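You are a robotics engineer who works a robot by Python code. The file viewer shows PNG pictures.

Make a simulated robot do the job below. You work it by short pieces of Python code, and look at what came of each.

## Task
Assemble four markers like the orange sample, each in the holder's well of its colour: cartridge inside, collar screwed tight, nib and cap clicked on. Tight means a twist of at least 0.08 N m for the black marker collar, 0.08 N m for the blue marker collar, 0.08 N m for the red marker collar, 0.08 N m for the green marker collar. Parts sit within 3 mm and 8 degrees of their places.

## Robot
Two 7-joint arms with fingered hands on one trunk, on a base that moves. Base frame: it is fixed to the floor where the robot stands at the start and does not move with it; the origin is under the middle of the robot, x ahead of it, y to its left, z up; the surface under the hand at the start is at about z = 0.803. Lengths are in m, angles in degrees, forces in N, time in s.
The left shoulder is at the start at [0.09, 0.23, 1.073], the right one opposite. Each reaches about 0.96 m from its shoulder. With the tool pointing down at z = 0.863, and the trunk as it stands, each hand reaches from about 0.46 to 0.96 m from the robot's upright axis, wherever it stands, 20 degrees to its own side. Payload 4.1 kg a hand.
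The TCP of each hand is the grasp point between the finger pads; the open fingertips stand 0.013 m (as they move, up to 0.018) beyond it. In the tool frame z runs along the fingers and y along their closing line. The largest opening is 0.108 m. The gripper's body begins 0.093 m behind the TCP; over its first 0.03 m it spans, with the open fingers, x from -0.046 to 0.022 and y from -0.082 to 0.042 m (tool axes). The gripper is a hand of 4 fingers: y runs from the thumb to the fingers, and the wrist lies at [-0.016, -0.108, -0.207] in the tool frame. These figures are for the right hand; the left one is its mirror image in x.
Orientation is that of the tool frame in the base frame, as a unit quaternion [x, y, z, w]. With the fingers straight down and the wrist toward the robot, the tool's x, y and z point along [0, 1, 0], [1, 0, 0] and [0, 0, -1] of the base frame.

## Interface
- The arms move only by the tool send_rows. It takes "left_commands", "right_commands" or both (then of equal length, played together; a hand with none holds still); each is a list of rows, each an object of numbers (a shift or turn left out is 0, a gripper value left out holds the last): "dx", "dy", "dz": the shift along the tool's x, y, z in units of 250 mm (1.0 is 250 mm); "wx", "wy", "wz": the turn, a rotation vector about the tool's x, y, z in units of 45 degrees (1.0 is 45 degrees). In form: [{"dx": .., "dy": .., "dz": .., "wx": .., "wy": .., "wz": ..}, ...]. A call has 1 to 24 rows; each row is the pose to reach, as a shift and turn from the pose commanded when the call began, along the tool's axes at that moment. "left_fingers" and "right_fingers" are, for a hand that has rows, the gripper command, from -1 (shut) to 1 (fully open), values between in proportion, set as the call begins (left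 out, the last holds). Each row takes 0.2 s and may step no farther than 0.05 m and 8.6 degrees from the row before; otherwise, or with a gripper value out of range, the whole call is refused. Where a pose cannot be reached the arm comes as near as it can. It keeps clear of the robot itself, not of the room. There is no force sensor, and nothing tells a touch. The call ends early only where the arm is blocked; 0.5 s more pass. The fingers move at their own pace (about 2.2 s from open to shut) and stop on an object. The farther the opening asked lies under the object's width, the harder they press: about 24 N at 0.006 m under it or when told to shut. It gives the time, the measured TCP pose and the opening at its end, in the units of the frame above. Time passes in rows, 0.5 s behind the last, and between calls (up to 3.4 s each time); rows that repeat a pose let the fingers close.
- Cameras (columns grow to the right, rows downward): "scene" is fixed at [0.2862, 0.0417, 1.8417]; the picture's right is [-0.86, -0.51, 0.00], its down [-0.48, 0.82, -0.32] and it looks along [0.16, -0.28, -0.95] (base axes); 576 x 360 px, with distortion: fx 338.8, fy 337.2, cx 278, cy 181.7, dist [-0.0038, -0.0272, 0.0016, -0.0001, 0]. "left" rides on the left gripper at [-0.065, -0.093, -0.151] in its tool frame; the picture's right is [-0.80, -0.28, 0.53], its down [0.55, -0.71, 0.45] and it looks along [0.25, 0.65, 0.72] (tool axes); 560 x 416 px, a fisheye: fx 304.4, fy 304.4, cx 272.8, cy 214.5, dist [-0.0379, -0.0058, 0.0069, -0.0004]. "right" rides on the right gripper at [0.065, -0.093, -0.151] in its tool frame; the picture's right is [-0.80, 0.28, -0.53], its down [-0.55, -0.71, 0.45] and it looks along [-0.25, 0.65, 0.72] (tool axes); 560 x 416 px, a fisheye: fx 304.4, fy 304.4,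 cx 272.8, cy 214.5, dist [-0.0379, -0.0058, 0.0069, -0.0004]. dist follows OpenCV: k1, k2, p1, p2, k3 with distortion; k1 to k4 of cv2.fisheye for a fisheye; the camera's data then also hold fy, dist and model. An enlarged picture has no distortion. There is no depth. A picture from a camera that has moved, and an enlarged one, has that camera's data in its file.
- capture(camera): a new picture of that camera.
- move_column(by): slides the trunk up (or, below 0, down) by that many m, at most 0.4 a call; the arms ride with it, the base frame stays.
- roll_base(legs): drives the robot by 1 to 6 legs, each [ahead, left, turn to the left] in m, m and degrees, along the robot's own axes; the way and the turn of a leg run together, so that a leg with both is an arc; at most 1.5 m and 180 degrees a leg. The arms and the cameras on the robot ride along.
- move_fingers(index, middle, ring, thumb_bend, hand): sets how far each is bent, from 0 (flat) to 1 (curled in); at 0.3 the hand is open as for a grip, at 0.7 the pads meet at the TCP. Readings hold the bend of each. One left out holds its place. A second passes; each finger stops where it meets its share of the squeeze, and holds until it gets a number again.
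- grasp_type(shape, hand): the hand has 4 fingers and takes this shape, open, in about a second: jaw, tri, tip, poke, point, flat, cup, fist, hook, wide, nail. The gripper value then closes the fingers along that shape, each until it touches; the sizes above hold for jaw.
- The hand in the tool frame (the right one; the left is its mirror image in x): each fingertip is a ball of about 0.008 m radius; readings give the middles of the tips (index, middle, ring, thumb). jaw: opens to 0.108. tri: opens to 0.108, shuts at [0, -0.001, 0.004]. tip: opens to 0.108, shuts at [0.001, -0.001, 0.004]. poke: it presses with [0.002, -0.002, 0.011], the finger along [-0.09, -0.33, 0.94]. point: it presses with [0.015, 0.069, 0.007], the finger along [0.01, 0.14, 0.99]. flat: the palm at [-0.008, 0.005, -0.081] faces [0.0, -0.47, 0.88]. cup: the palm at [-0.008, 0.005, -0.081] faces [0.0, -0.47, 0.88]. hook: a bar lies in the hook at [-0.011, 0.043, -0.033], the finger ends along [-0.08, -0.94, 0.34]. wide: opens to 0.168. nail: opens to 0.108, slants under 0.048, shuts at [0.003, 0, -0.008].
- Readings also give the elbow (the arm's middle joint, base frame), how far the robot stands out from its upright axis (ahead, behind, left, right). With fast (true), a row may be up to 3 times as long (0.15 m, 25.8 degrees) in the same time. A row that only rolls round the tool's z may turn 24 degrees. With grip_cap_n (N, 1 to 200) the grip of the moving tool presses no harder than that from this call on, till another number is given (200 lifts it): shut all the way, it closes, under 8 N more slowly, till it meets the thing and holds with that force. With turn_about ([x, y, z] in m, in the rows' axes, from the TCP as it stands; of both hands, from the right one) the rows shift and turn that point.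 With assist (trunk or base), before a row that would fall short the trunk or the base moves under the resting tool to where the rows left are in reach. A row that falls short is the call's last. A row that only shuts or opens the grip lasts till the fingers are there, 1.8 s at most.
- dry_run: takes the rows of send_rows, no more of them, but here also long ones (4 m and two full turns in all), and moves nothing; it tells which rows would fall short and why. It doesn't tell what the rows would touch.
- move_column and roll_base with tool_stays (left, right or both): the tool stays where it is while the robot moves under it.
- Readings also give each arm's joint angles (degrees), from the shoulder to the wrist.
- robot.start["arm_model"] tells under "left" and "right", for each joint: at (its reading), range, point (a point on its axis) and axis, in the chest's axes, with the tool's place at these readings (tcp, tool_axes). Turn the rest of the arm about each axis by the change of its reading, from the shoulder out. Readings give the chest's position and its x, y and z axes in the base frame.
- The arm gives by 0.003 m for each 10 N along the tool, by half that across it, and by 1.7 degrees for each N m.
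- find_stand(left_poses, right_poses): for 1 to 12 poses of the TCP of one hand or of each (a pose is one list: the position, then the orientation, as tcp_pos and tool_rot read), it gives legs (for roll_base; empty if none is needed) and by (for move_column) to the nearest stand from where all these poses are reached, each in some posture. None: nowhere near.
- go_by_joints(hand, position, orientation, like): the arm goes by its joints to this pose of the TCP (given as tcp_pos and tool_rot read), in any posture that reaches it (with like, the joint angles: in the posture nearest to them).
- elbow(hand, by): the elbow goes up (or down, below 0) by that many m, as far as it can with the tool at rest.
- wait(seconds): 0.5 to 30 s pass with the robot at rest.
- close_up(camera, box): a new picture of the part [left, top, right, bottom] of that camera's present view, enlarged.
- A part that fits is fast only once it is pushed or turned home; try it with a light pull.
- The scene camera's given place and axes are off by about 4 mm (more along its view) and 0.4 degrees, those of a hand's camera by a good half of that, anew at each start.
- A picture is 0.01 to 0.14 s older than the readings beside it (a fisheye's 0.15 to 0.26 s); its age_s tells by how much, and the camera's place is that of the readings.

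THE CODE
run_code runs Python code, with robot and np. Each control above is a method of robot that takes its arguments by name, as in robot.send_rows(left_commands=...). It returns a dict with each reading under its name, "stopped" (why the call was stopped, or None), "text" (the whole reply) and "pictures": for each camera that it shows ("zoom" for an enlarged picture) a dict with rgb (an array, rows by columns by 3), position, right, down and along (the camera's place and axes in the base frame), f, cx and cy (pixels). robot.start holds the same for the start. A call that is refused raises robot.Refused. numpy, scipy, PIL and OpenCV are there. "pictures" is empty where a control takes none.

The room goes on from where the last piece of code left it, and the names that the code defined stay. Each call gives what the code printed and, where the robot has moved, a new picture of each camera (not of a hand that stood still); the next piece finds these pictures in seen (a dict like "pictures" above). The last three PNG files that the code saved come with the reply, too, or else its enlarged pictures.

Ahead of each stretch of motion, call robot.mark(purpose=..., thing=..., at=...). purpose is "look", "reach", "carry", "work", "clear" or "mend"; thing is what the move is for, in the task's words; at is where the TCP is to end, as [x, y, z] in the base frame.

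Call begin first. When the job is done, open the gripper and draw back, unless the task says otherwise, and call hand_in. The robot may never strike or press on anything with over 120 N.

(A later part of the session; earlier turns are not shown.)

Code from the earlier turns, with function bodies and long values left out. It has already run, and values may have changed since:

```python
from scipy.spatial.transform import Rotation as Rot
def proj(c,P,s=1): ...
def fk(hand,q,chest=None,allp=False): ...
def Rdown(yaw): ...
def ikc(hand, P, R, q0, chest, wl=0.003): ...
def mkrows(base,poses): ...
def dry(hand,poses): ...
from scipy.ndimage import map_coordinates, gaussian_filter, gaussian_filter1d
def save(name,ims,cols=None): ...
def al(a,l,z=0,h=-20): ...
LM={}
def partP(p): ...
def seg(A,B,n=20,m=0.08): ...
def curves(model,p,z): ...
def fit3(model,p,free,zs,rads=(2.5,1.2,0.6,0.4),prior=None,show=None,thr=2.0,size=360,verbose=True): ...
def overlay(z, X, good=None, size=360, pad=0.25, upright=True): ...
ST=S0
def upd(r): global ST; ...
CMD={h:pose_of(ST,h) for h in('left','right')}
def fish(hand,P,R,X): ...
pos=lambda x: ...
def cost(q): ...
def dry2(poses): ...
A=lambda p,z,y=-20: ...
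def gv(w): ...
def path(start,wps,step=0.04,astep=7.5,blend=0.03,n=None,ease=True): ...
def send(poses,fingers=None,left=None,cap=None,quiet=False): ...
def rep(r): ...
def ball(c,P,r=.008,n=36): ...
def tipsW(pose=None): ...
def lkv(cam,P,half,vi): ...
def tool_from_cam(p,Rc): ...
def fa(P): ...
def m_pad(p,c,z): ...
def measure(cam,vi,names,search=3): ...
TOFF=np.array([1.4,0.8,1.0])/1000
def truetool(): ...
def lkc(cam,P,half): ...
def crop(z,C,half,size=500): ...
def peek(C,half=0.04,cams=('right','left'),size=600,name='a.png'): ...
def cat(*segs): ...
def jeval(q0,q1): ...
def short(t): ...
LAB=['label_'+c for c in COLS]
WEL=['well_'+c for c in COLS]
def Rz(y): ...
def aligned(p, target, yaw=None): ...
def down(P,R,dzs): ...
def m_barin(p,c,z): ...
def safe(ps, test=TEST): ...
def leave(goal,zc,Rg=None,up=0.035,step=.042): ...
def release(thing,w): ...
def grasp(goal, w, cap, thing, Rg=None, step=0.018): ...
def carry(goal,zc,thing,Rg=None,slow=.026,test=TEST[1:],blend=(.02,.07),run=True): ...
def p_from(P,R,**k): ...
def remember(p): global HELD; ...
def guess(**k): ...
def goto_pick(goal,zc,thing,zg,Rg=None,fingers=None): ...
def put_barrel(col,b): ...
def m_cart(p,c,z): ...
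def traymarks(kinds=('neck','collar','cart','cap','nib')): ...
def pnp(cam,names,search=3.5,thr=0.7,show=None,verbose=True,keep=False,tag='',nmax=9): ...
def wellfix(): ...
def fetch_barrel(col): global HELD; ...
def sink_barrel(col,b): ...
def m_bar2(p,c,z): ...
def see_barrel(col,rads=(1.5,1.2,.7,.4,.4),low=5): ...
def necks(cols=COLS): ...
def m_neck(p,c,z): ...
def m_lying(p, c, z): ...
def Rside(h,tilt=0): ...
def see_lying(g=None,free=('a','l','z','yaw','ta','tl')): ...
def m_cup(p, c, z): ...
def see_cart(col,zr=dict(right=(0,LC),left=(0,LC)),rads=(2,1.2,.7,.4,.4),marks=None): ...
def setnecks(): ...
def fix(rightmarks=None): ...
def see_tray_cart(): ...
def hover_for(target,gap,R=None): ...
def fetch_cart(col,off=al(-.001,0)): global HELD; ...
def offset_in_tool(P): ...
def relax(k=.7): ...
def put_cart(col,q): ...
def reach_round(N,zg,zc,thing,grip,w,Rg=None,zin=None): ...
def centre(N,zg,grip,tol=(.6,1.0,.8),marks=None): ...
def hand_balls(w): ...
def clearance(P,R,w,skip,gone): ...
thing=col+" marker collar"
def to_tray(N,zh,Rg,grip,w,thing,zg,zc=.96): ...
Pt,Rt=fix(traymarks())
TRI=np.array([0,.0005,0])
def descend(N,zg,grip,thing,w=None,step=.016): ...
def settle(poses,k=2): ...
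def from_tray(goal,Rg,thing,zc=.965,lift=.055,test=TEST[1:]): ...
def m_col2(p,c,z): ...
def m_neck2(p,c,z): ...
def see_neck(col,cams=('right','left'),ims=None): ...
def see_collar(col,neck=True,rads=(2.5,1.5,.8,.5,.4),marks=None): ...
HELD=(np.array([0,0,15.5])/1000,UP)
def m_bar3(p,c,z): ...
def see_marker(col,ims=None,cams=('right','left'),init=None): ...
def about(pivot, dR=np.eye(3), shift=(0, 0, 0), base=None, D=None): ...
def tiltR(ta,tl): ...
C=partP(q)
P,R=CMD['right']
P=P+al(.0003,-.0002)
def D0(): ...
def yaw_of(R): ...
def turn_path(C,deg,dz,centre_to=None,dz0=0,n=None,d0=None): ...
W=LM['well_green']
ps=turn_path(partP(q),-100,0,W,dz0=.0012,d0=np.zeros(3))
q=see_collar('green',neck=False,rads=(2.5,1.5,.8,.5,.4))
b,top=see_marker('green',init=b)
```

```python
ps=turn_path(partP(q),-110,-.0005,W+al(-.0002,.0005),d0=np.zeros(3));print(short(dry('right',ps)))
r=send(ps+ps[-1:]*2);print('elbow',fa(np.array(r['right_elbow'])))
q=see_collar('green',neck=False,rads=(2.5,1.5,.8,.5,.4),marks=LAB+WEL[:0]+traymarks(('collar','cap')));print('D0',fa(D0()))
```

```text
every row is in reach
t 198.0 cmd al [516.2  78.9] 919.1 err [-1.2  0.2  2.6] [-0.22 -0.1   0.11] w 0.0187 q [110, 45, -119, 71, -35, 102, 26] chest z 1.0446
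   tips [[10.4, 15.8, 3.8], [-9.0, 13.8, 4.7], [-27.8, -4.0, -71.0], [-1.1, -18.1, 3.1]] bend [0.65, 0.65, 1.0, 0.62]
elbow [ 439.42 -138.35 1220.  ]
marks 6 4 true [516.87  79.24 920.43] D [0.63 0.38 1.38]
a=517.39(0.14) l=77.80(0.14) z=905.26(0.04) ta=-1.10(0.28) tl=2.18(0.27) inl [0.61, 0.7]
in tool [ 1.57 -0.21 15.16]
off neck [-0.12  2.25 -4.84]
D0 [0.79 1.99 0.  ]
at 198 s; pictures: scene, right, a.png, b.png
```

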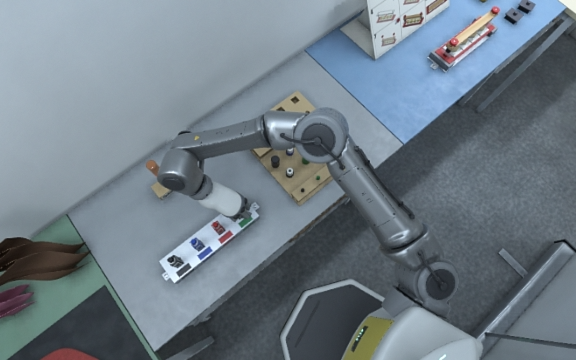

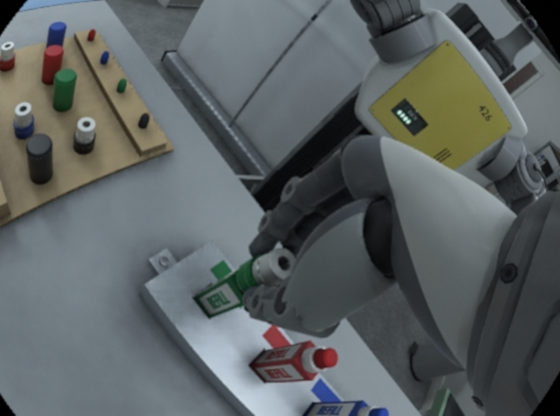

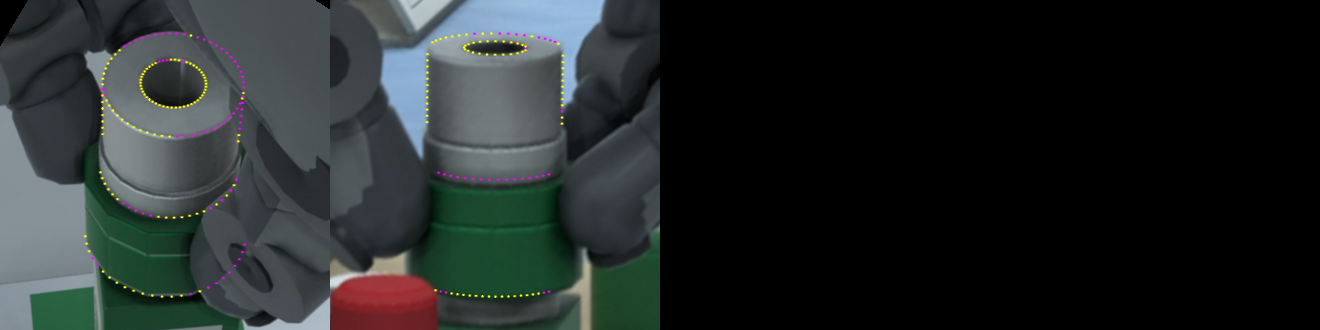

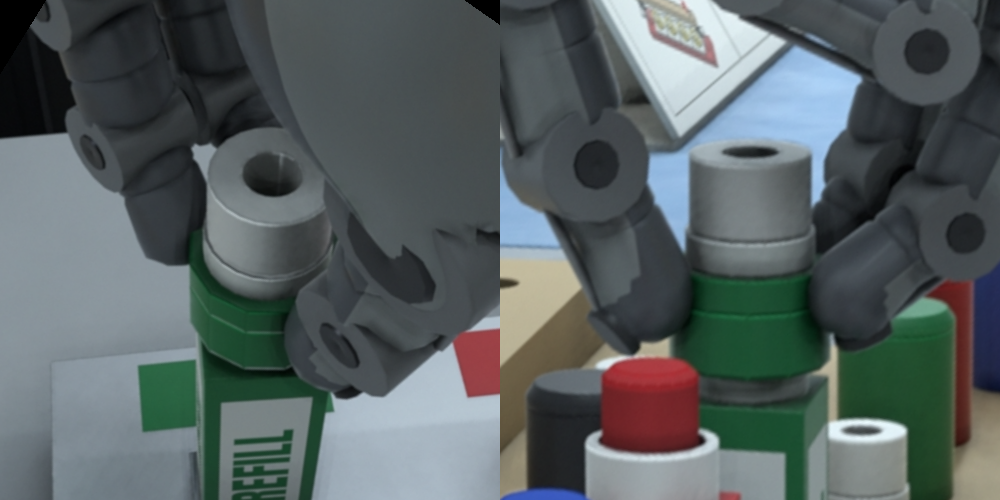

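```python
def sendf(poses,fingers=None,cap=None,quiet=True):
    kw=dict(right_commands=mkrows(CMD['right'],poses),fast=True)
    if fingers is not None: kw['right_fingers']=fingers
    if cap is not None: kw['grip_cap_n']=cap
    r=upd(robot.send_rows(**kw));CMD['right']=poses[-1]
    if not quiet or r['stopped']: rep(r)
    return r
def d0_at(y): return al(np.interp(y,[-200,-175,-65,35],[.6,.6,-.4,0])/1000,np.interp(y,[-200,-175,-65,35],[1.5,1.5,1.1,.4])/1000)
def ring_pose(W,y,z): 
    R=Rdown(y);return np.r_[W[:2],z]-R@(np.r_[TRI[:2],0]+np.r_[TOFF[:2],0])-d0_at(y),R
def ease(n):
    w=np.ones(n);w[0]=.45;w[1]=.8;w[-2]=.7;w[-1]=.3;return np.cumsum(w)/w.sum()
YAW=-175.
def swing_back(W,y1,z,step=17):
    global YAW
    P,R=CMD['right'];n=int(np.ceil(abs(y1-YAW)/step+1.75));P0_,R0_=ring_pose(W,YAW,z);dP=P-P0_;dR=Rot.from_matrix(R0_.T@R).as_rotvec();ps=[]
    for k in ease(n):
        Pk,Rk=ring_pose(W,YAW+(y1-YAW)*k,z);f=max(0,1-2.5*k);ps.append((Pk+dP*f,Rk@Rot.from_rotvec(dR*f).as_matrix()))
    ps=[(P,R)]*2+ps;t=dry('right',ps);assert t.startswith('every'),t
    r=sendf(ps,gv(.042));YAW=y1;return r
def stroke(W,y1,z0,z1,step=12.5,hold=2):
    global YAW
    n=int(np.ceil(abs(y1-YAW)/step+1.75));ps=[ring_pose(W,YAW+(y1-YAW)*k,z0+(z1-z0)*k) for k in ease(n)]
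    ps+=ps[-1:]*min(hold,24-len(ps));t=dry('right',ps);assert t.startswith('every'),t
    r=sendf(ps,quiet=False);YAW=y1;return r
zb=q['z']/1000
robot.mark(purpose="work",thing=thing,at=[W[0],W[1],zb+.015])
r=swing_back(W,35,zb+.015);rep(r)
Pt,Rt=fix(LAB+traymarks(('collar','cap')))
HELD=(Rt.T@(np.r_[W[:2],zb]-Pt),Rt.T@Rz(-20));q=see_collar('green',neck=False);print('D0',fa(D0()))
```

```text
Traceback (most recent call last):
  File "code105", line 29, in <module>
    r=swing_back(W,35,zb+.015);rep(r)
  File "code105", line 20, in swing_back
    ps=[(P,R)]*2+ps;t=dry('right',ps);assert t.startswith('every'),t
                                             ~~~~~~~~~~~~^^^^^^^^^
AssertionError: right hand would fall short: row 15, 16, 17 (row 15: joint 3, 7 at its end (1 is at the shoulder); short by 0.002 m and 17.0 degrees; another posture of the arm reaches the last pose; with assist the robot looks for a place from which the rows are in reach)
right fingertips at the last pose, as now bent (base frame): [[0.519, -0.091, 0.916], [0.529, -0.107, 0.916], [0.525, -0.133, 0.991], [0.498, -0.119, 0.917]]
at 198 s; pictures: scene
```

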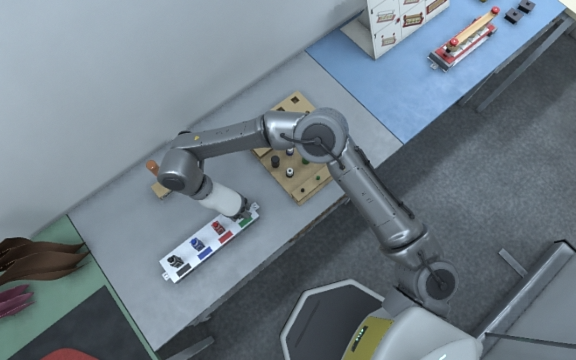

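```python
for y1 in(0,10,20,28,35):
    for st in(17,9):
        ys=np.linspace(YAW,y1,int(np.ceil((y1-YAW)/st))+1)[1:][:24]
        print(y1,st,short(dry('right',[ring_pose(W,y,.92) for y in ys]))[:140])
for y1 in(-190,-200,-210,-225,-250):
    print(y1,short(dry('right',[ring_pose(W,y,.92) for y in np.linspace(YAW,y1,6)[1:]]))[:140])
print(ST['text'].split('right_elbow')[1][:200])
```

```text
0 17 every row is in reach
0 9 every row is in reach
10 17 right hand would fall short: row 11 (row 11: joint 3, 7 at its end (1 is at the shoulder); short by 0.002 m and 27.0 degrees; another postur
10 9 right hand would fall short: row 21 (row 21: joint 3, 7 at its end (1 is at the shoulder); short by 0.003 m and 27.0 degrees; another postur
20 17 right hand would fall short: row 12 (row 12: joint 3, 7 at its end (1 is at the shoulder); short by 0.001 m and 18.0 degrees; another postur
20 9 right hand would fall short: row 21, 22 (row 21: joint 3, 7 at its end (1 is at the shoulder); short by 0.002 m and 26.0 degrees; another po
28 17 right hand would fall short: row 11, 12 (row 11: joint 3, 7 at its end (1 is at the shoulder); short by 0.001 m and 26.0 degrees; another po
28 9 right hand would fall short: row 21, 22, 23 (row 21: joint 3, 7 at its end (1 is at the shoulder); short by 0.003 m and 26.0 degrees; anothe
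35 17 right hand would fall short: row 12, 13 (row 12: joint 3, 7 at its end (1 is at the shoulder); short by 0.002 m and 18.0 degrees; another po
35 9 right hand would fall short: row 21, 22, 23, 24 (row 21: joint 3, 7 at its end (1 is at the shoulder); short by 0.002 m and 28.0 degrees; an
-190 every row is in reach
-200 every row is in reach
-210 every row is in reach
-225 every row is in reach
-250 every row is in reach
: [0.3656, -0.2803, 1.22]
right joints allow a turn about the tool's z of: [140.0, -210.0]
trunk travel left (down, up): [-0.55, 0.39]
robot x, y, heading: [-0.063, 0.0673, -0.0]
stands out: [0.765, 0
at 198 s; pictures: scene
```

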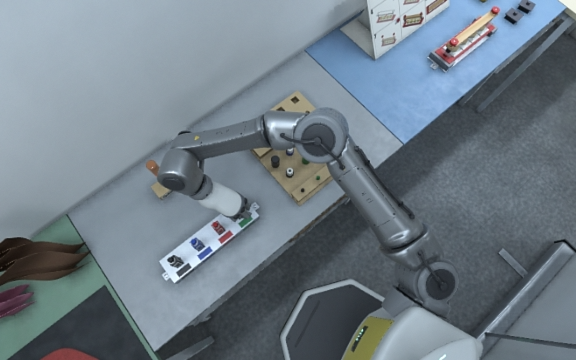

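```python
def cyc(W,y0,ya,yb,st=45):
    seq=[];y=y0
    for t in(ya,yb,ya):
        n=int(np.ceil(abs(t-y)/st));seq+=list(np.linspace(y,t,n+1)[1:]);y=t
    return seq
for ya,yb in((-265,-15),(-290,-15),(-265,0),(-290,10),(-265,25)):
    s=cyc(W,YAW,ya,yb);tot=np.abs(np.diff([YAW]+s)).sum()
    try: print(ya,yb,len(s),tot,short(dry('right',[ring_pose(W,y,.92) for y in s]))[:150])
    except robot.Refused as e: print(ya,yb,e)
CH=(np.array(ST['chest position']),np.array(ST['chest axes']).T);qq=np.array(ST['right_joint angles'])
for y in range(-175,-311,-15):
    qq,e,a=ikc('right',*ring_pose(W,y,.92),qq,CH);pts=fk('right',qq,CH,True)[2];print(y,np.round(qq),round(e,4),fa(pts[3]).round(),fa(pts[5]).round())
```

```text
-265 -15 14 590.0 every row is in reach
-290 -15 17 665.0 every row is in reach
-265 0 14 620.0 every row is in reach
-290 10 17 715.0 right hand would fall short: row 10, 11 (row 10: joint 3, 7 at its end (1 is at the shoulder); short by 0.003 m and 27.0 degrees; another posture of t
-265 25 16 670.0 right hand would fall short: row 9, 10 (row 9: joint 3, 7 at its end (1 is at the shoulder); short by 0.002 m and 12.0 degrees; another posture of the
-175 [ 110.   46. -120.   72.  -36.  101.   25.] 0.0 [ 439. -137. 1219.] [ 609.  136. 1127.]
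-190 [ 108.   48. -120.   72.  -30.   97.   36.] 0.0 [ 441. -157. 1214.] [ 622.  111. 1127.]
-205 [ 107.   52. -118.   75.  -27.   91.   48.] 0.0 [ 440. -183. 1209.] [ 628.   82. 1127.]
-220 [ 106.   56. -117.   79.  -24.   83.   60.] 0.0 [ 437. -211. 1207.] [ 626.   53. 1127.]
-235 [ 105.   61. -116.   84.  -23.   74.   72.] 0.0 [ 429. -240. 1207.] [ 617.   26. 1127.]
-250 [ 106.   65. -116.   89.  -23.   64.   84.] 0.0 [ 419. -268. 1209.] [ 601.    2. 1127.]
-265 [ 106.   69. -117.   95.  -25.   53.   97.] 0.0 [ 407. -292. 1214.] [ 580.  -18. 1127.]
-280 [ 109.   72. -119.  100.  -29.   42.  113.] 0.0 [ 394. -309. 1223.] [ 554.  -31. 1127.]
-295 [ 113.   74. -124.  105.  -36.   32.  131.] 0.0 [ 381. -317. 1239.] [ 525.  -36. 1127.]
-310 [ 122.   73. -133.  109.  -44.   23.  153.] 0.0001 [ 367. -306. 1271.] [ 496.  -35. 1127.]
at 198 s; pictures: scene
```

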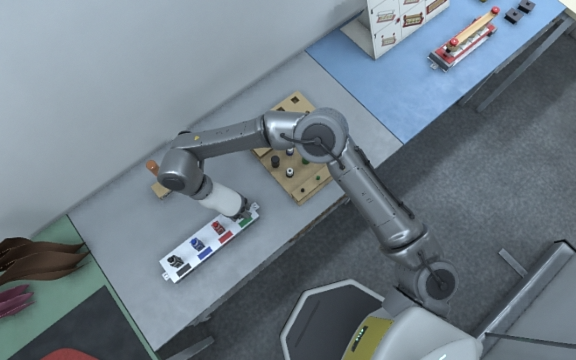

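```python
ps=turn_path(partP(q),-105,-.0005,W+al(0,.0008),d0=al(.0006,.0015));r=send(ps+ps[-1:]*2);YAW=-280.
q=see_collar('green',neck=False,rads=(2.5,1.5,.8,.5,.4));print('D0',fa(D0()))
```

```text
t 201.7 cmd al [519.8  74.9] 918.6 err [-1.3 -1.2  1.2] [-0.07  0.19 -0.1 ] w 0.0185 q [115, 71, -127, 102, -21, 39, 106] chest z 1.0416
   tips [[9.4, 16.4, 3.5], [-9.6, 13.8, 4.4], [-27.8, -4.0, -71.0], [0.4, -17.3, 2.5]] bend [0.64, 0.65, 1.0, 0.62]
marks 4 4 true [519.26  75.59 919.98] D [-0.56  0.7   1.43]
a=517.90(0.13) l=75.93(0.16) z=904.37(0.06) ta=1.77(0.25) tl=0.38(0.26) inl [0.64, 0.34]
in tool [ 1.33  0.24 15.62]
off neck [ 0.38  0.38 -5.73]
D0 [0.96 0.13 0.  ]
at 202 s; pictures: scene, right, a.png, b.png
```

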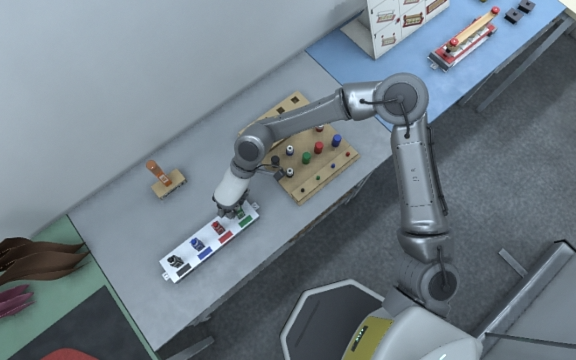

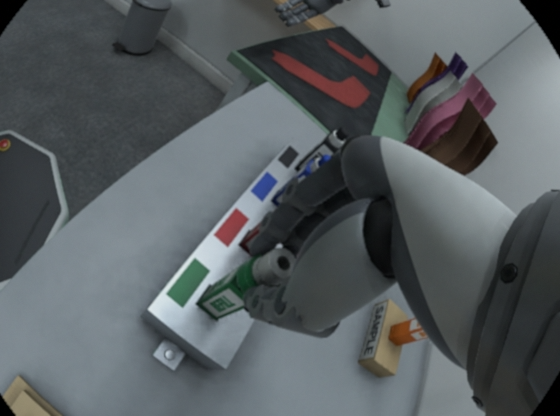

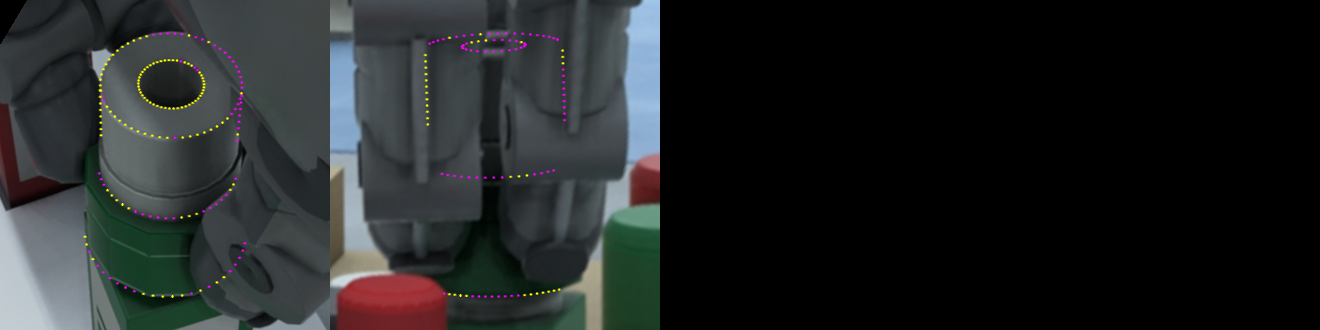

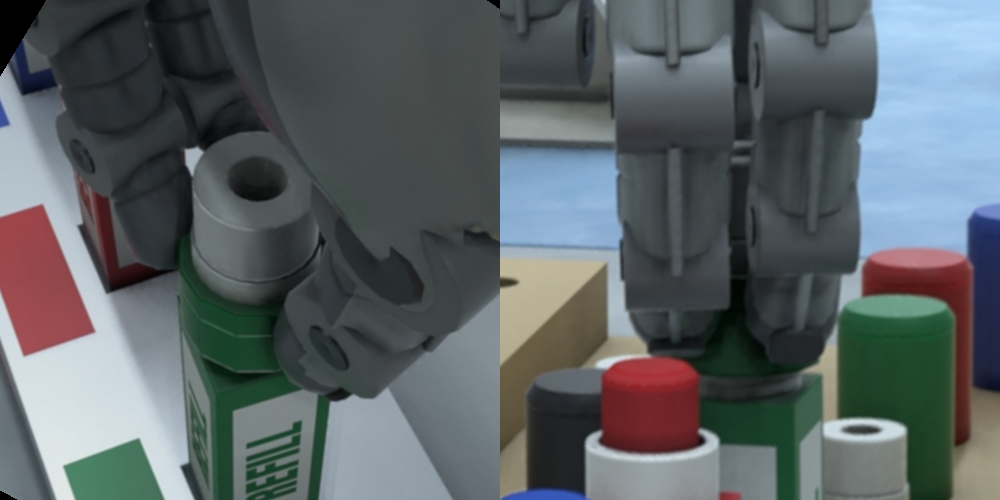

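```python
def d0_at(y): return al(np.interp(y,[-280,-175,-65,35],[.8,.6,-.3,0])/1000,np.interp(y,[-280,-175,-65,35],[.2,1.3,.9,.3])/1000)
def free_collar(col,zb,pics=True):
    # the collar on the barrel, wherever the hand is
    global HELD
    Pt,Rt=fix(LAB+traymarks(('collar','cap')));W=LM['well_'+col]
    HELD=(Rt.T@(np.r_[W[:2],zb]-Pt),Rt.T@Rz(-20));return see_collar(col,neck=False)
zb=.9045
r=swing_back(W,-20,zb+.015);rep(r)
q=free_collar('green',zb);print('D0',fa(D0()))
```

```text
Traceback (most recent call last):
  File "code109", line 9, in <module>
    r=swing_back(W,-20,zb+.015);rep(r)
  File "code105", line 20, in swing_back
    ps=[(P,R)]*2+ps;t=dry('right',ps);assert t.startswith('every'),t
                                             ~~~~~~~~~~~~^^^^^^^^^
AssertionError: right hand would fall short: row 15, 16, 17, 18, 19, 20 (row 15: joint 3, 7 at its end (1 is at the shoulder); short by 0.001 m and 121.0 degrees; another posture of the arm reaches the last pose; with assist the robot looks for a place from which the rows are in reach)
right fingertips at the last pose, as now bent (base frame): [[0.529, -0.104, 0.916], [0.52, -0.121, 0.916], [0.497, -0.132, 0.991], [0.494, -0.101, 0.917]]
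at 202 s; pictures: scene
```

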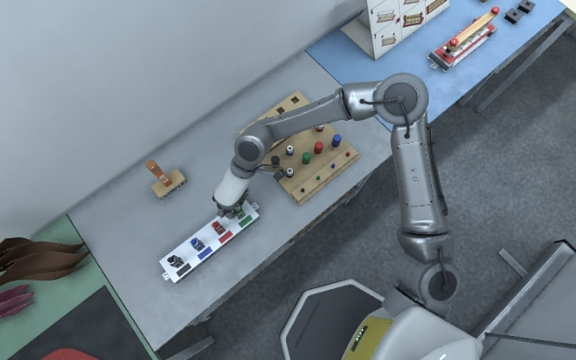

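```python
def mkrows(base,poses):
    P0_,R0_=base;rows=[];prev=np.zeros(3)
    for P,R in poses:
        d=R0_.T@(np.array(P)-P0_)/0.25;v=np.degrees(Rot.from_matrix(R0_.T@R).as_rotvec());n=np.linalg.norm(v)
        if n>1e-6: v=min([v,v-360*v/n,v+360*v/n],key=lambda u:np.linalg.norm(u-prev))
        prev=v;w=v/45
        rows.append(dict(dx=float(d[0]),dy=float(d[1]),dz=float(d[2]),wx=float(w[0]),wy=float(w[1]),wz=float(w[2])))
    return rows
for yb in(-20,10,25,35):
    s=list(np.linspace(YAW,yb,12)[1:])+list(np.linspace(yb,-280,12)[1:])
    print(yb,short(dry('right',[ring_pose(W,y,.92) for y in s]))[:150])
```

```text
-20 every row is in reach
10 every row is in reach
25 every row is in reach
35 every row is in reach
at 202 s; pictures: scene
```

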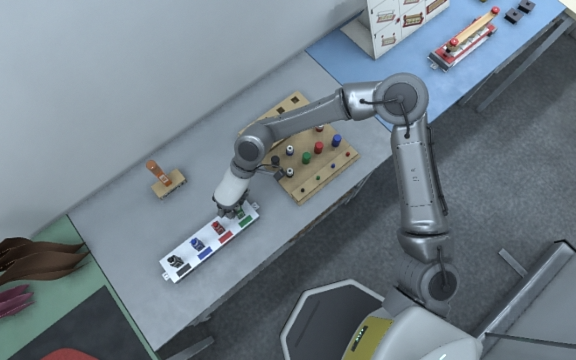

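```python
r=swing_back(W,25,zb+.015);rep(r)
q=free_collar('green',zb);print('D0',fa(D0()))
```

```text
t 207.7 cmd al [517.9  73.5] 919.5 err [-0.4  0.7  0.8] [-0.06 -0.1   0.07] w 0.0435 q [111, 75, -105, 113, -92, 43, -140] chest z 1.042
   tips [[9.2, 28.5, 4.6], [-9.9, 28.6, 3.6], [-27.1, -7.7, -59.8], [-1.9, -30.0, 2.6]] bend [0.54, 0.54, 0.95, 0.53]
marks 4 4 true [518.22  73.74 920.02] D [0.31 0.29 0.52]
marks 4 4 true [518.22  73.74 920.02] D [0.31 0.29 0.52]
a=517.64(0.10) l=75.65(0.10) z=904.76(0.04) ta=0.13(0.20) tl=-0.01(0.18) inl [0.68, 0.77]
in tool [ 1.76  0.92 15.27]
off neck [ 0.12  0.1  -5.34]
D0 [ 0.73 -1.27  0.  ]
at 208 s; pictures: scene, right, a.png, b.png
```

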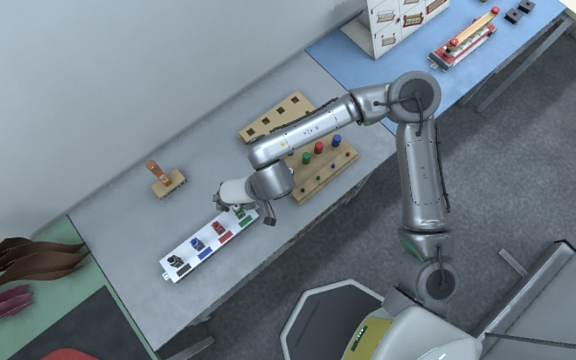

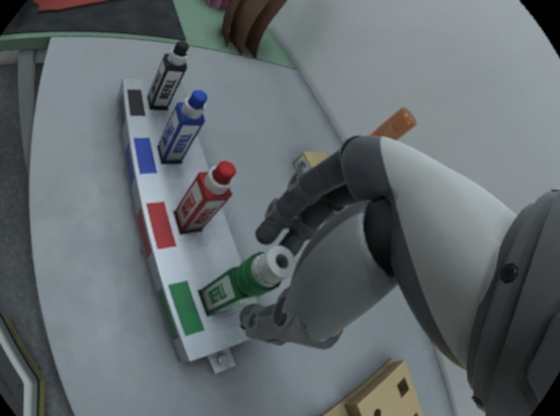

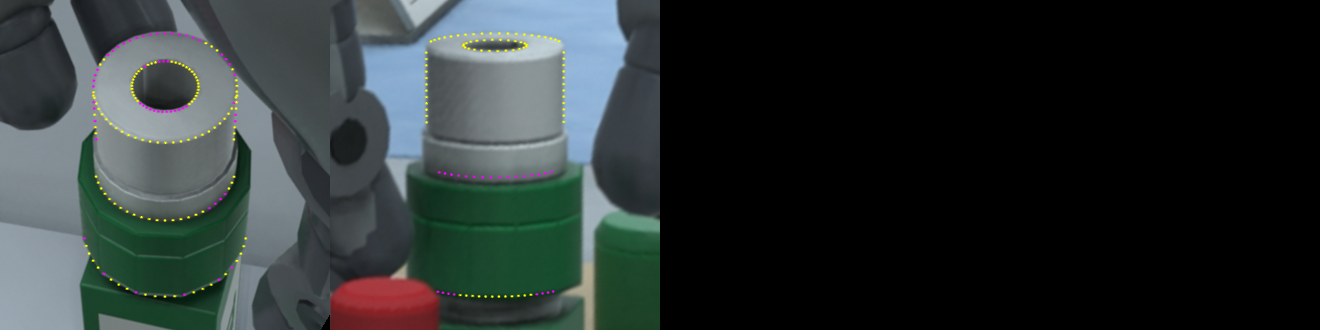

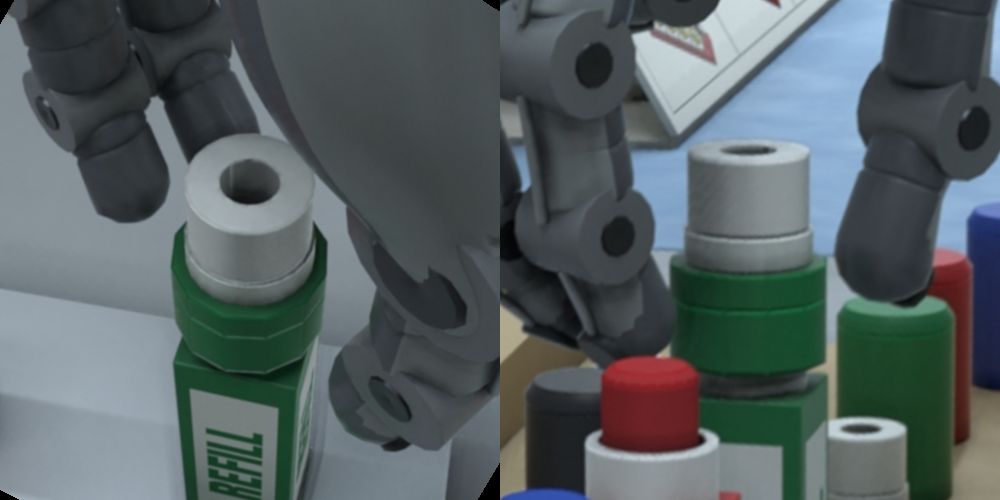

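```python
TRI=np.array([.0011,.0004,0]);PITCH=.0019
def grip_and_turn(col,zb,y1=-280,cap=12,step=15.3):
    W=LM['well_'+col];robot.mark(purpose="work",thing=col+" marker collar",at=[W[0],W[1],zb+.015])
    r=send([CMD['right']],-1,cap=cap,quiet=True);assert .014<r['right_grip_width']<.023,r['right_grip_width']
    z0=CMD['right'][0][2];dz=min(PITCH*(YAW-y1)/360,max(0,zb-.9003))
    return stroke(W,y1,z0-.0003,z0-.0003-dz,step)
r=grip_and_turn('green',.90476)
q=free_collar('green',.9032);print('D0',fa(D0()))
```

```text
t 214.7 cmd al [519.7  74.8] 917.6 err [-1.  -0.5  1. ] [-0.22  0.13  0.02] w 0.0182 q [115, 71, -127, 102, -23, 40, 108] chest z 1.0424
   tips [[9.7, 15.4, 4.7], [-9.4, 13.7, 3.9], [-27.6, -3.3, -70.9], [-1.3, -20.7, 3.7]] bend [0.64, 0.67, 1.0, 0.61]
marks 4 4 true [519.68  75.44 917.56] D [-0.    0.66 -0.03]
marks 4 4 true [519.67  75.44 917.56] D [-0.01  0.66 -0.03]
a=517.02(0.12) l=73.69(0.14) z=903.38(0.06) ta=-0.26(0.23) tl=-1.02(0.23) inl [0.73, 0.44]
in tool [ 2.91 -1.23 14.18]
off neck [-0.5  -1.86 -6.72]
D0 [1.51 0.12 0.  ]
at 215 s; pictures: scene, right, a.png, b.png
```

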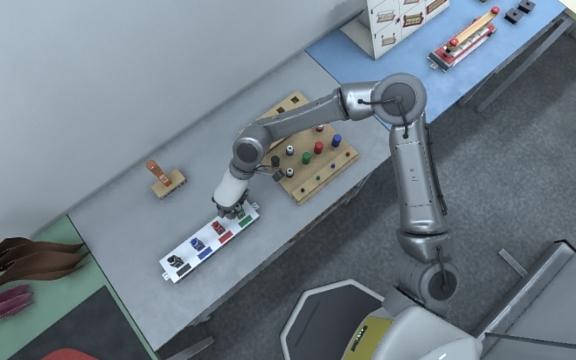

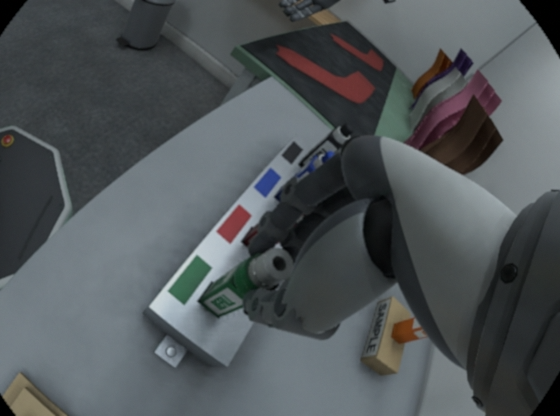

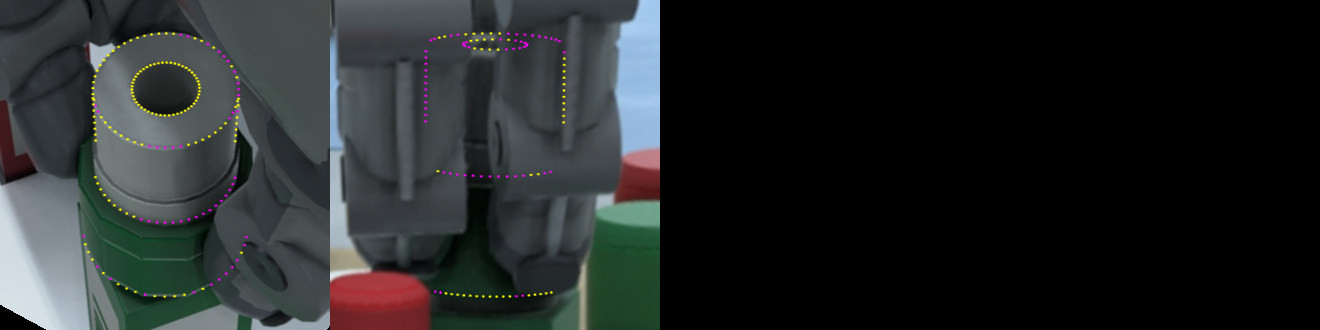

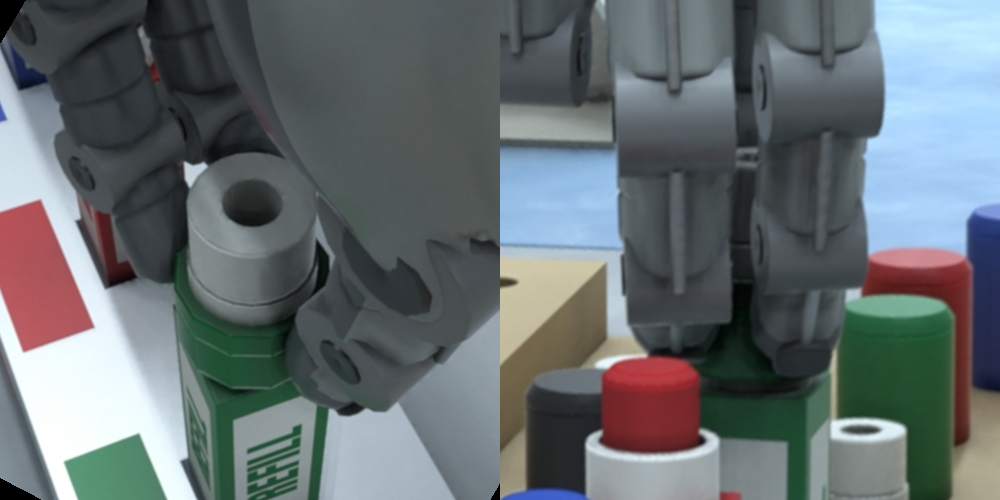

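```python
def d0_at(y): return al(np.interp(y,[-280,-175,-65,35],[1.,.6,-.2,.4])/1000,np.interp(y,[-280,-175,-65,35],[.2,1.2,.7,-.5])/1000)
def back_and_see(col,zb,y1=25):
    W=LM['well_'+col];robot.mark(purpose="work",thing=col+" marker collar",at=[W[0],W[1],zb+.015])
    r=swing_back(W,y1,zb+.015);rep(r)
    q=free_collar(col,zb);print('D0',fa(D0()));return q
q=back_and_see('green',.9033)
```

```text
t 220.6 cmd al [518.4  73.5] 918.3 err [-0.3  0.4  0.9] [-0.25  0.03  0.16] w 0.0413 q [110, 75, -104, 113, -93, 43, -140] chest z 1.0432
   tips [[9.2, 29.2, 5.4], [-9.2, 27.5, 3.8], [-27.0, -6.7, -59.6], [-1.7, -28.8, 3.1]] bend [0.54, 0.55, 0.95, 0.54]
marks 4 4 true [519.15  74.97 917.6 ] D [ 0.76  1.48 -0.7 ]
marks 4 4 true [519.15  74.97 917.6 ] D [ 0.76  1.48 -0.7 ]
a=518.11(0.10) l=75.70(0.10) z=902.96(0.03) ta=-0.09(0.20) tl=-0.15(0.19) inl [0.76, 0.79]
in tool [ 1.27 -0.23 14.63]
off neck [ 0.6   0.15 -7.14]
D0 [ 1.16 -0.07  0.  ]
at 221 s; pictures: scene, right, a.png, b.png
```

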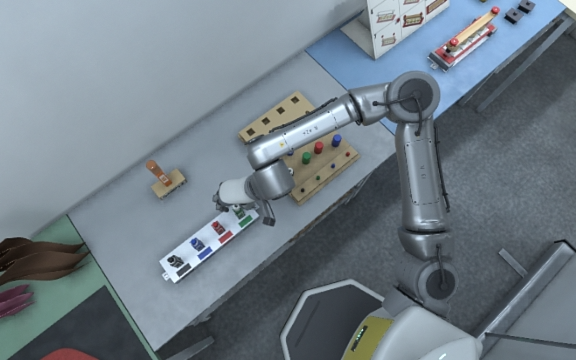

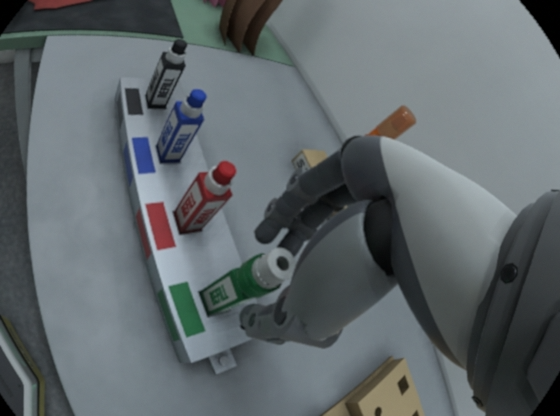

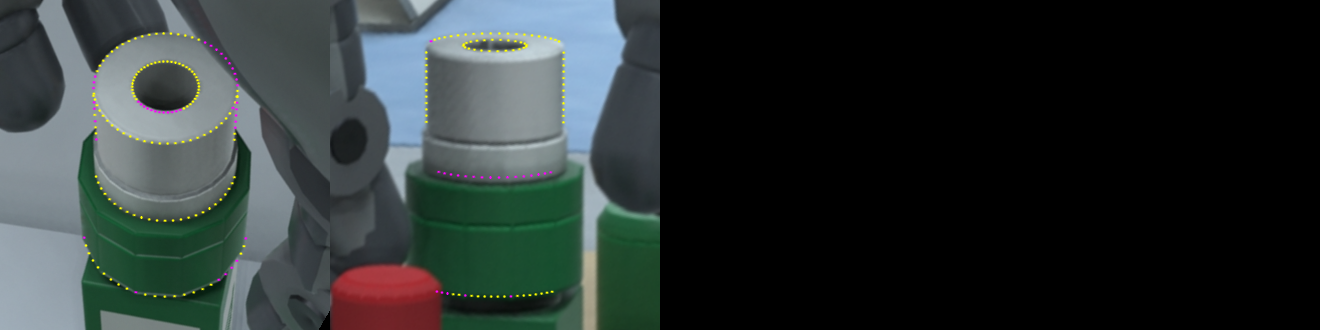

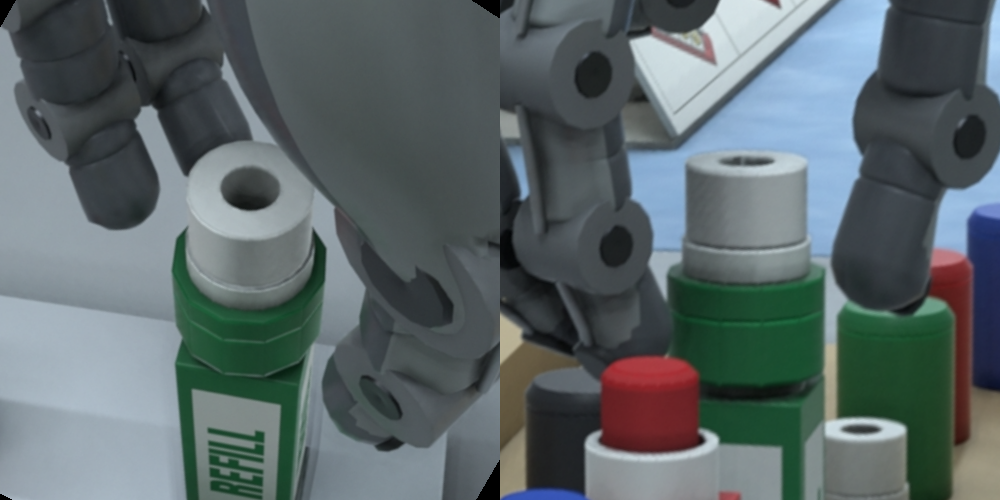

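```python
PITCH=.002
r=grip_and_turn('green',q['z']/1000)
q=back_and_see('green',.9013)
```

```text
t 227.5 cmd al [519.5  74.8] 916.3 err [-0.9  0.1  1. ] [-0.21  0.25  0.13] w 0.0167 q [114, 71, -126, 102, -23, 40, 108] chest z 1.0416
   tips [[9.5, 14.8, 4.4], [-10.8, 12.9, 3.4], [-27.2, -3.7, -71.1], [-0.7, -18.2, 3.2]] bend [0.64, 0.66, 1.0, 0.62]
t 233.5 cmd al [518.4  73.5] 916.3 err [-0.4 -0.4  1.1] [-0.06 -0.1   0.16] w 0.042 q [111, 75, -105, 113, -93, 43, -140] chest z 1.0429
   tips [[9.4, 28.3, 3.6], [-9.8, 27.5, 4.0], [-26.7, -7.9, -60.3], [-1.7, -28.6, 3.2]] bend [0.55, 0.55, 0.95, 0.55]
marks 4 4 true [519.02  75.24 915.99] D [ 0.64  1.75 -0.31]
marks 4 4 true [519.02  75.23 915.99] D [ 0.63  1.75 -0.31]
a=517.56(0.11) l=75.62(0.11) z=901.30(0.03) ta=0.46(0.21) tl=0.13(0.20) inl [0.68, 0.79]
in tool [ 1.36 -0.77 14.69]
off neck [ 0.04  0.07 -8.8 ]
D0 [1.06 0.19 0.  ]
at 233 s; pictures: scene, a.png, b.png
```

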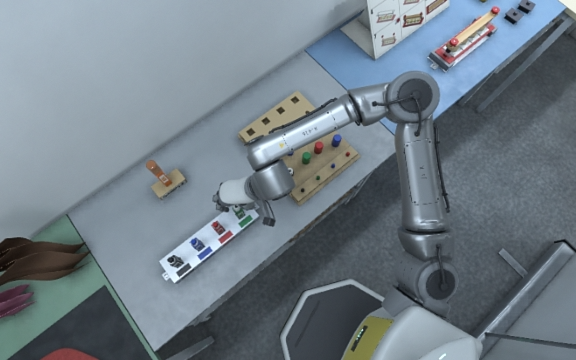

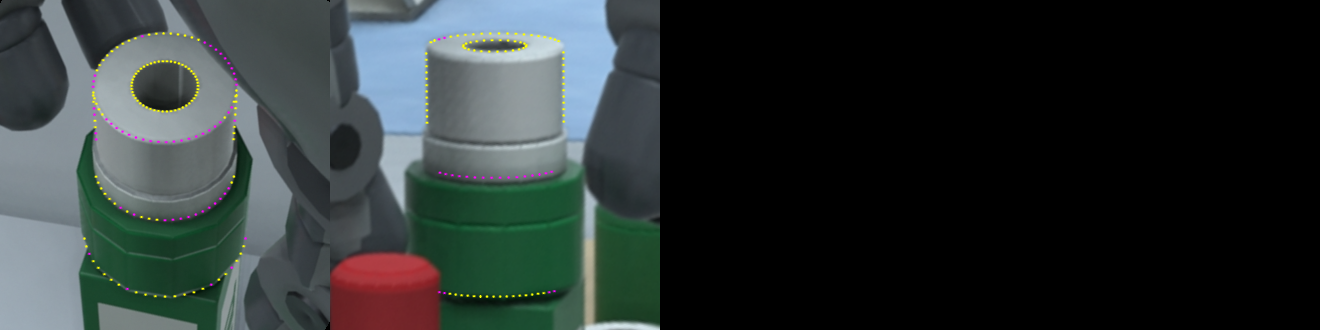

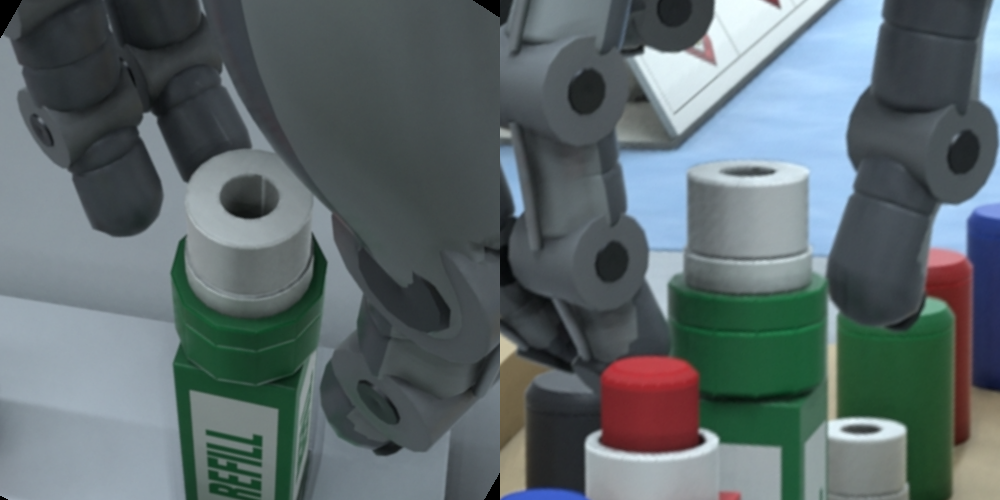

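```python
def m_gon(p,c,z):
    o=[]
    for i in z['faces']:
        t0,t1=np.radians(30*i),np.radians(30*i+30)
        for h in(0.15,p['g'],p['t']): o.append(seg([p['R']*np.cos(t0),p['R']*np.sin(t0),h],[p['R']*np.cos(t1),p['R']*np.sin(t1),h],8,.12))
    return o
GON=dict(R=12.95,g=10.3,t=16.1)
def phase(q,free=('yaw','a','l'),name='c.png'):
    z=lkc('right',partP(q)+[0,0,.008],.022);d=z['position']-partP(q);az=np.degrees(np.arctan2(d[1],d[0]));best=None
    for y0 in(0,7.5,15,22.5):
        y=az-60-7+y0-15;zz=dict(z,faces=range(0,4))
        g=fit3(m_gon,dict(q,yaw=y,**GON),list(free),[zz],rads=(.6,.4,.25,.2),verbose=False,prior=dict(a=.3,l=.3,R=.2,g=.3,t=.3),thr=1.0)
        # score by the mean edge strength on the model
        X,T=curves(m_gon,g,zz);uv=proj(zz,X);G=gaussian_filter(zz['rgb'].astype(np.float32),(1.2,1.2,0));gm=np.sqrt(sum(np.gradient(G[...,k],axis=a)**2 for k in range(3) for a in(0,1)))
        sc=np.minimum(map_coordinates(gm,[uv[:,1],uv[:,0]],order=1),5).mean()
        if best is None or sc>best[0]: best=(sc,g,zz)
    sc,g,zz=best;print('ring angle %.1f (mod 30), in hand %.1f'%(g['yaw']%30,(g['yaw']-yaw_of(truetool()[1]))%30),'score %.2f'%sc,{k:round(g[k],2) for k in free})
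    save(name,overlay(zz,curves(m_gon,g,zz)[0],size=500,pad=.5));return g
g=phase(q,('yaw','a','l','R','g','t'),'d.png')
r=grip_and_turn('green',q['z']/1000,-140,cap=15,step=12)
q=free_collar('green',.9004);g=phase(q)
```

```text
ring angle 25.7 (mod 30), in hand 0.7 score 4.75 {'yaw': np.float64(85.72), 'a': np.float64(517.53), 'l': np.float64(75.64), 'R': np.float64(13.02), 'g': np.float64(10.36), 't': np.float64(16.33)}
t 239.1 cmd al [515.9  77. ] 915.1 err [-1.3 -0.6  0.9] [-0.42  0.19  0.1 ] w 0.0178 q [111, 42, -114, 76, -54, 107, 2] chest z 1.0424
   tips [[10.0, 15.2, 3.8], [-9.6, 14.1, 3.8], [-28.0, -3.8, -71.2], [-0.9, -17.3, 2.4]] bend [0.65, 0.66, 1.0, 0.62]
marks 6 4 true [516.46  78.16 915.54] D [0.56 1.18 0.46]
marks 6 4 true [516.46  78.16 915.54] D [0.56 1.18 0.45]
a=517.04(0.13) l=77.45(0.14) z=900.82(0.05) ta=-1.45(0.22) tl=1.34(0.24) inl [0.62, 0.48]
in tool [ 0.79  0.23 14.72]
off neck [-0.47  1.91 -9.28]
ring angle 24.5 (mod 30), in hand 14.5 score 3.99 {'yaw': np.float64(-65.54), 'a': np.float64(517.07), 'l': np.float64(77.59)}
at 239 s; pictures: scene, right, a.png, b.png, c.png
```

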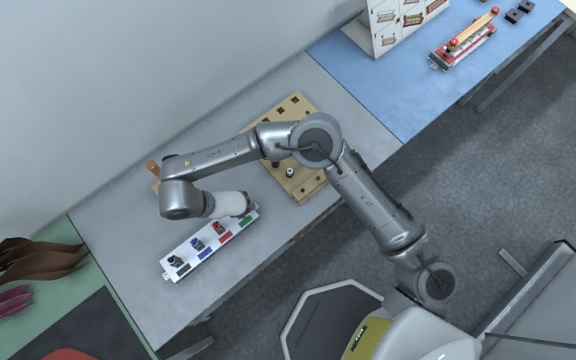

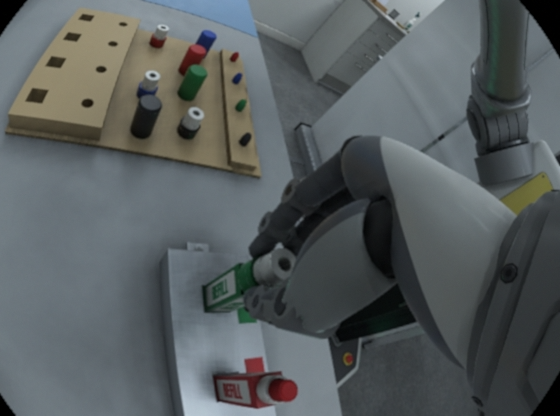

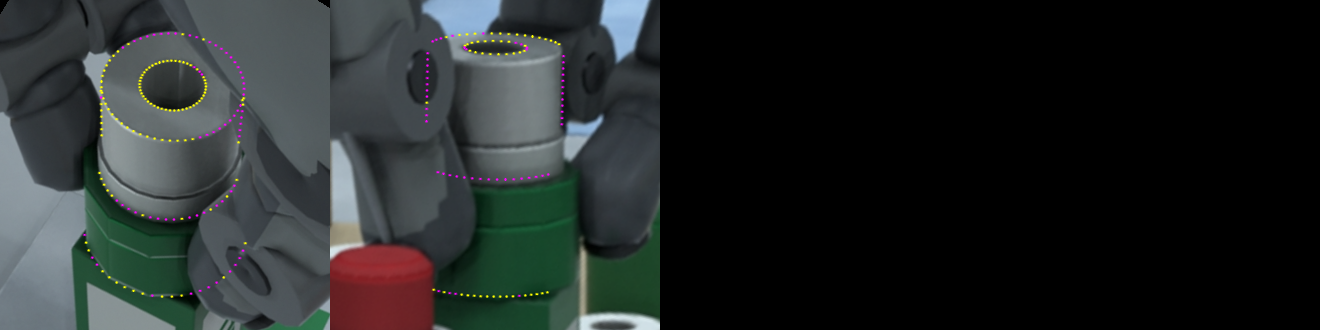

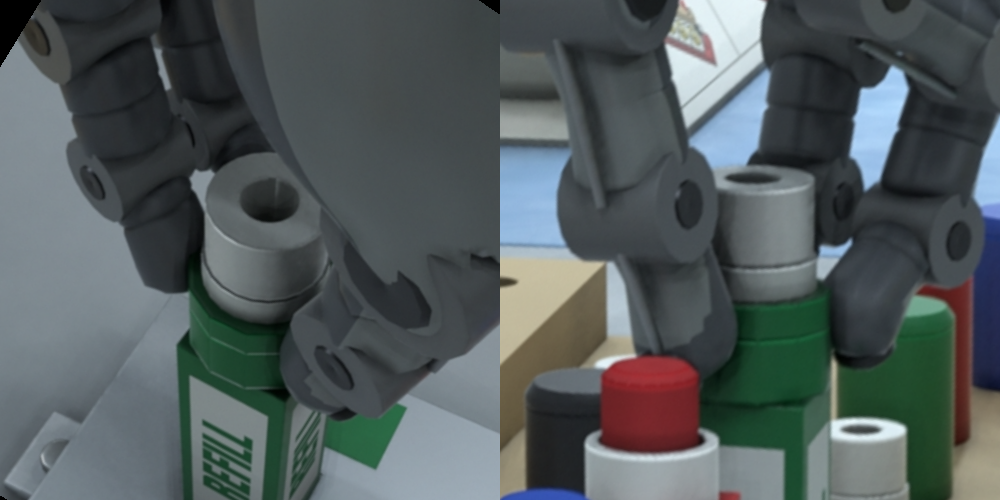

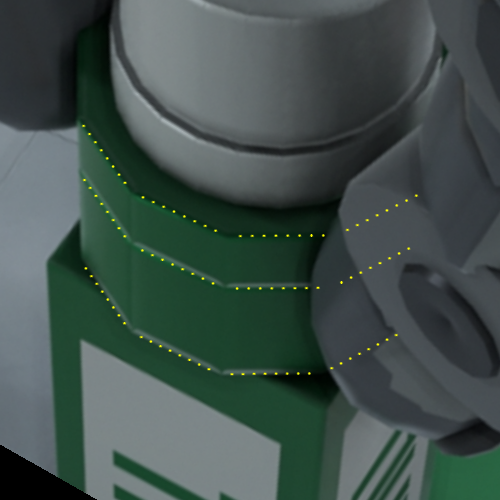

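```python
q=free_collar('green',0.9008);g=phase(q);print(fa(D0()))
rep(ST)
```

```text
marks 6 4 true [516.46  78.16 915.54] D [0.56 1.18 0.46]
marks 6 4 true [516.46  78.15 915.53] D [0.56 1.18 0.45]
a=517.10(0.13) l=77.40(0.15) z=900.84(0.05) ta=-1.52(0.23) tl=1.39(0.26) inl [0.64, 0.5]
in tool [ 0.86  0.24 14.7 ]
off neck [-0.41  1.86 -9.26]
ring angle 24.6 (mod 30), in hand 14.6 score 3.97 {'yaw': np.float64(-65.37), 'a': np.float64(517.11), 'l': np.float64(77.57)}
[-0.25  2.58  0.  ]
t 239.1 cmd al [515.9  77. ] 915.1 err [-1.3 -0.6  0.9] [-0.42  0.19  0.1 ] w 0.0178 q [111, 42, -114, 76, -54, 107, 2] chest z 1.0424
   tips [[10.0, 15.2, 3.8], [-9.6, 14.1, 3.8], [-28.0, -3.8, -71.2], [-0.9, -17.3, 2.4]] bend [0.65, 0.66, 1.0, 0.62]
at 239 s; pictures: a.png, b.png, c.png
```

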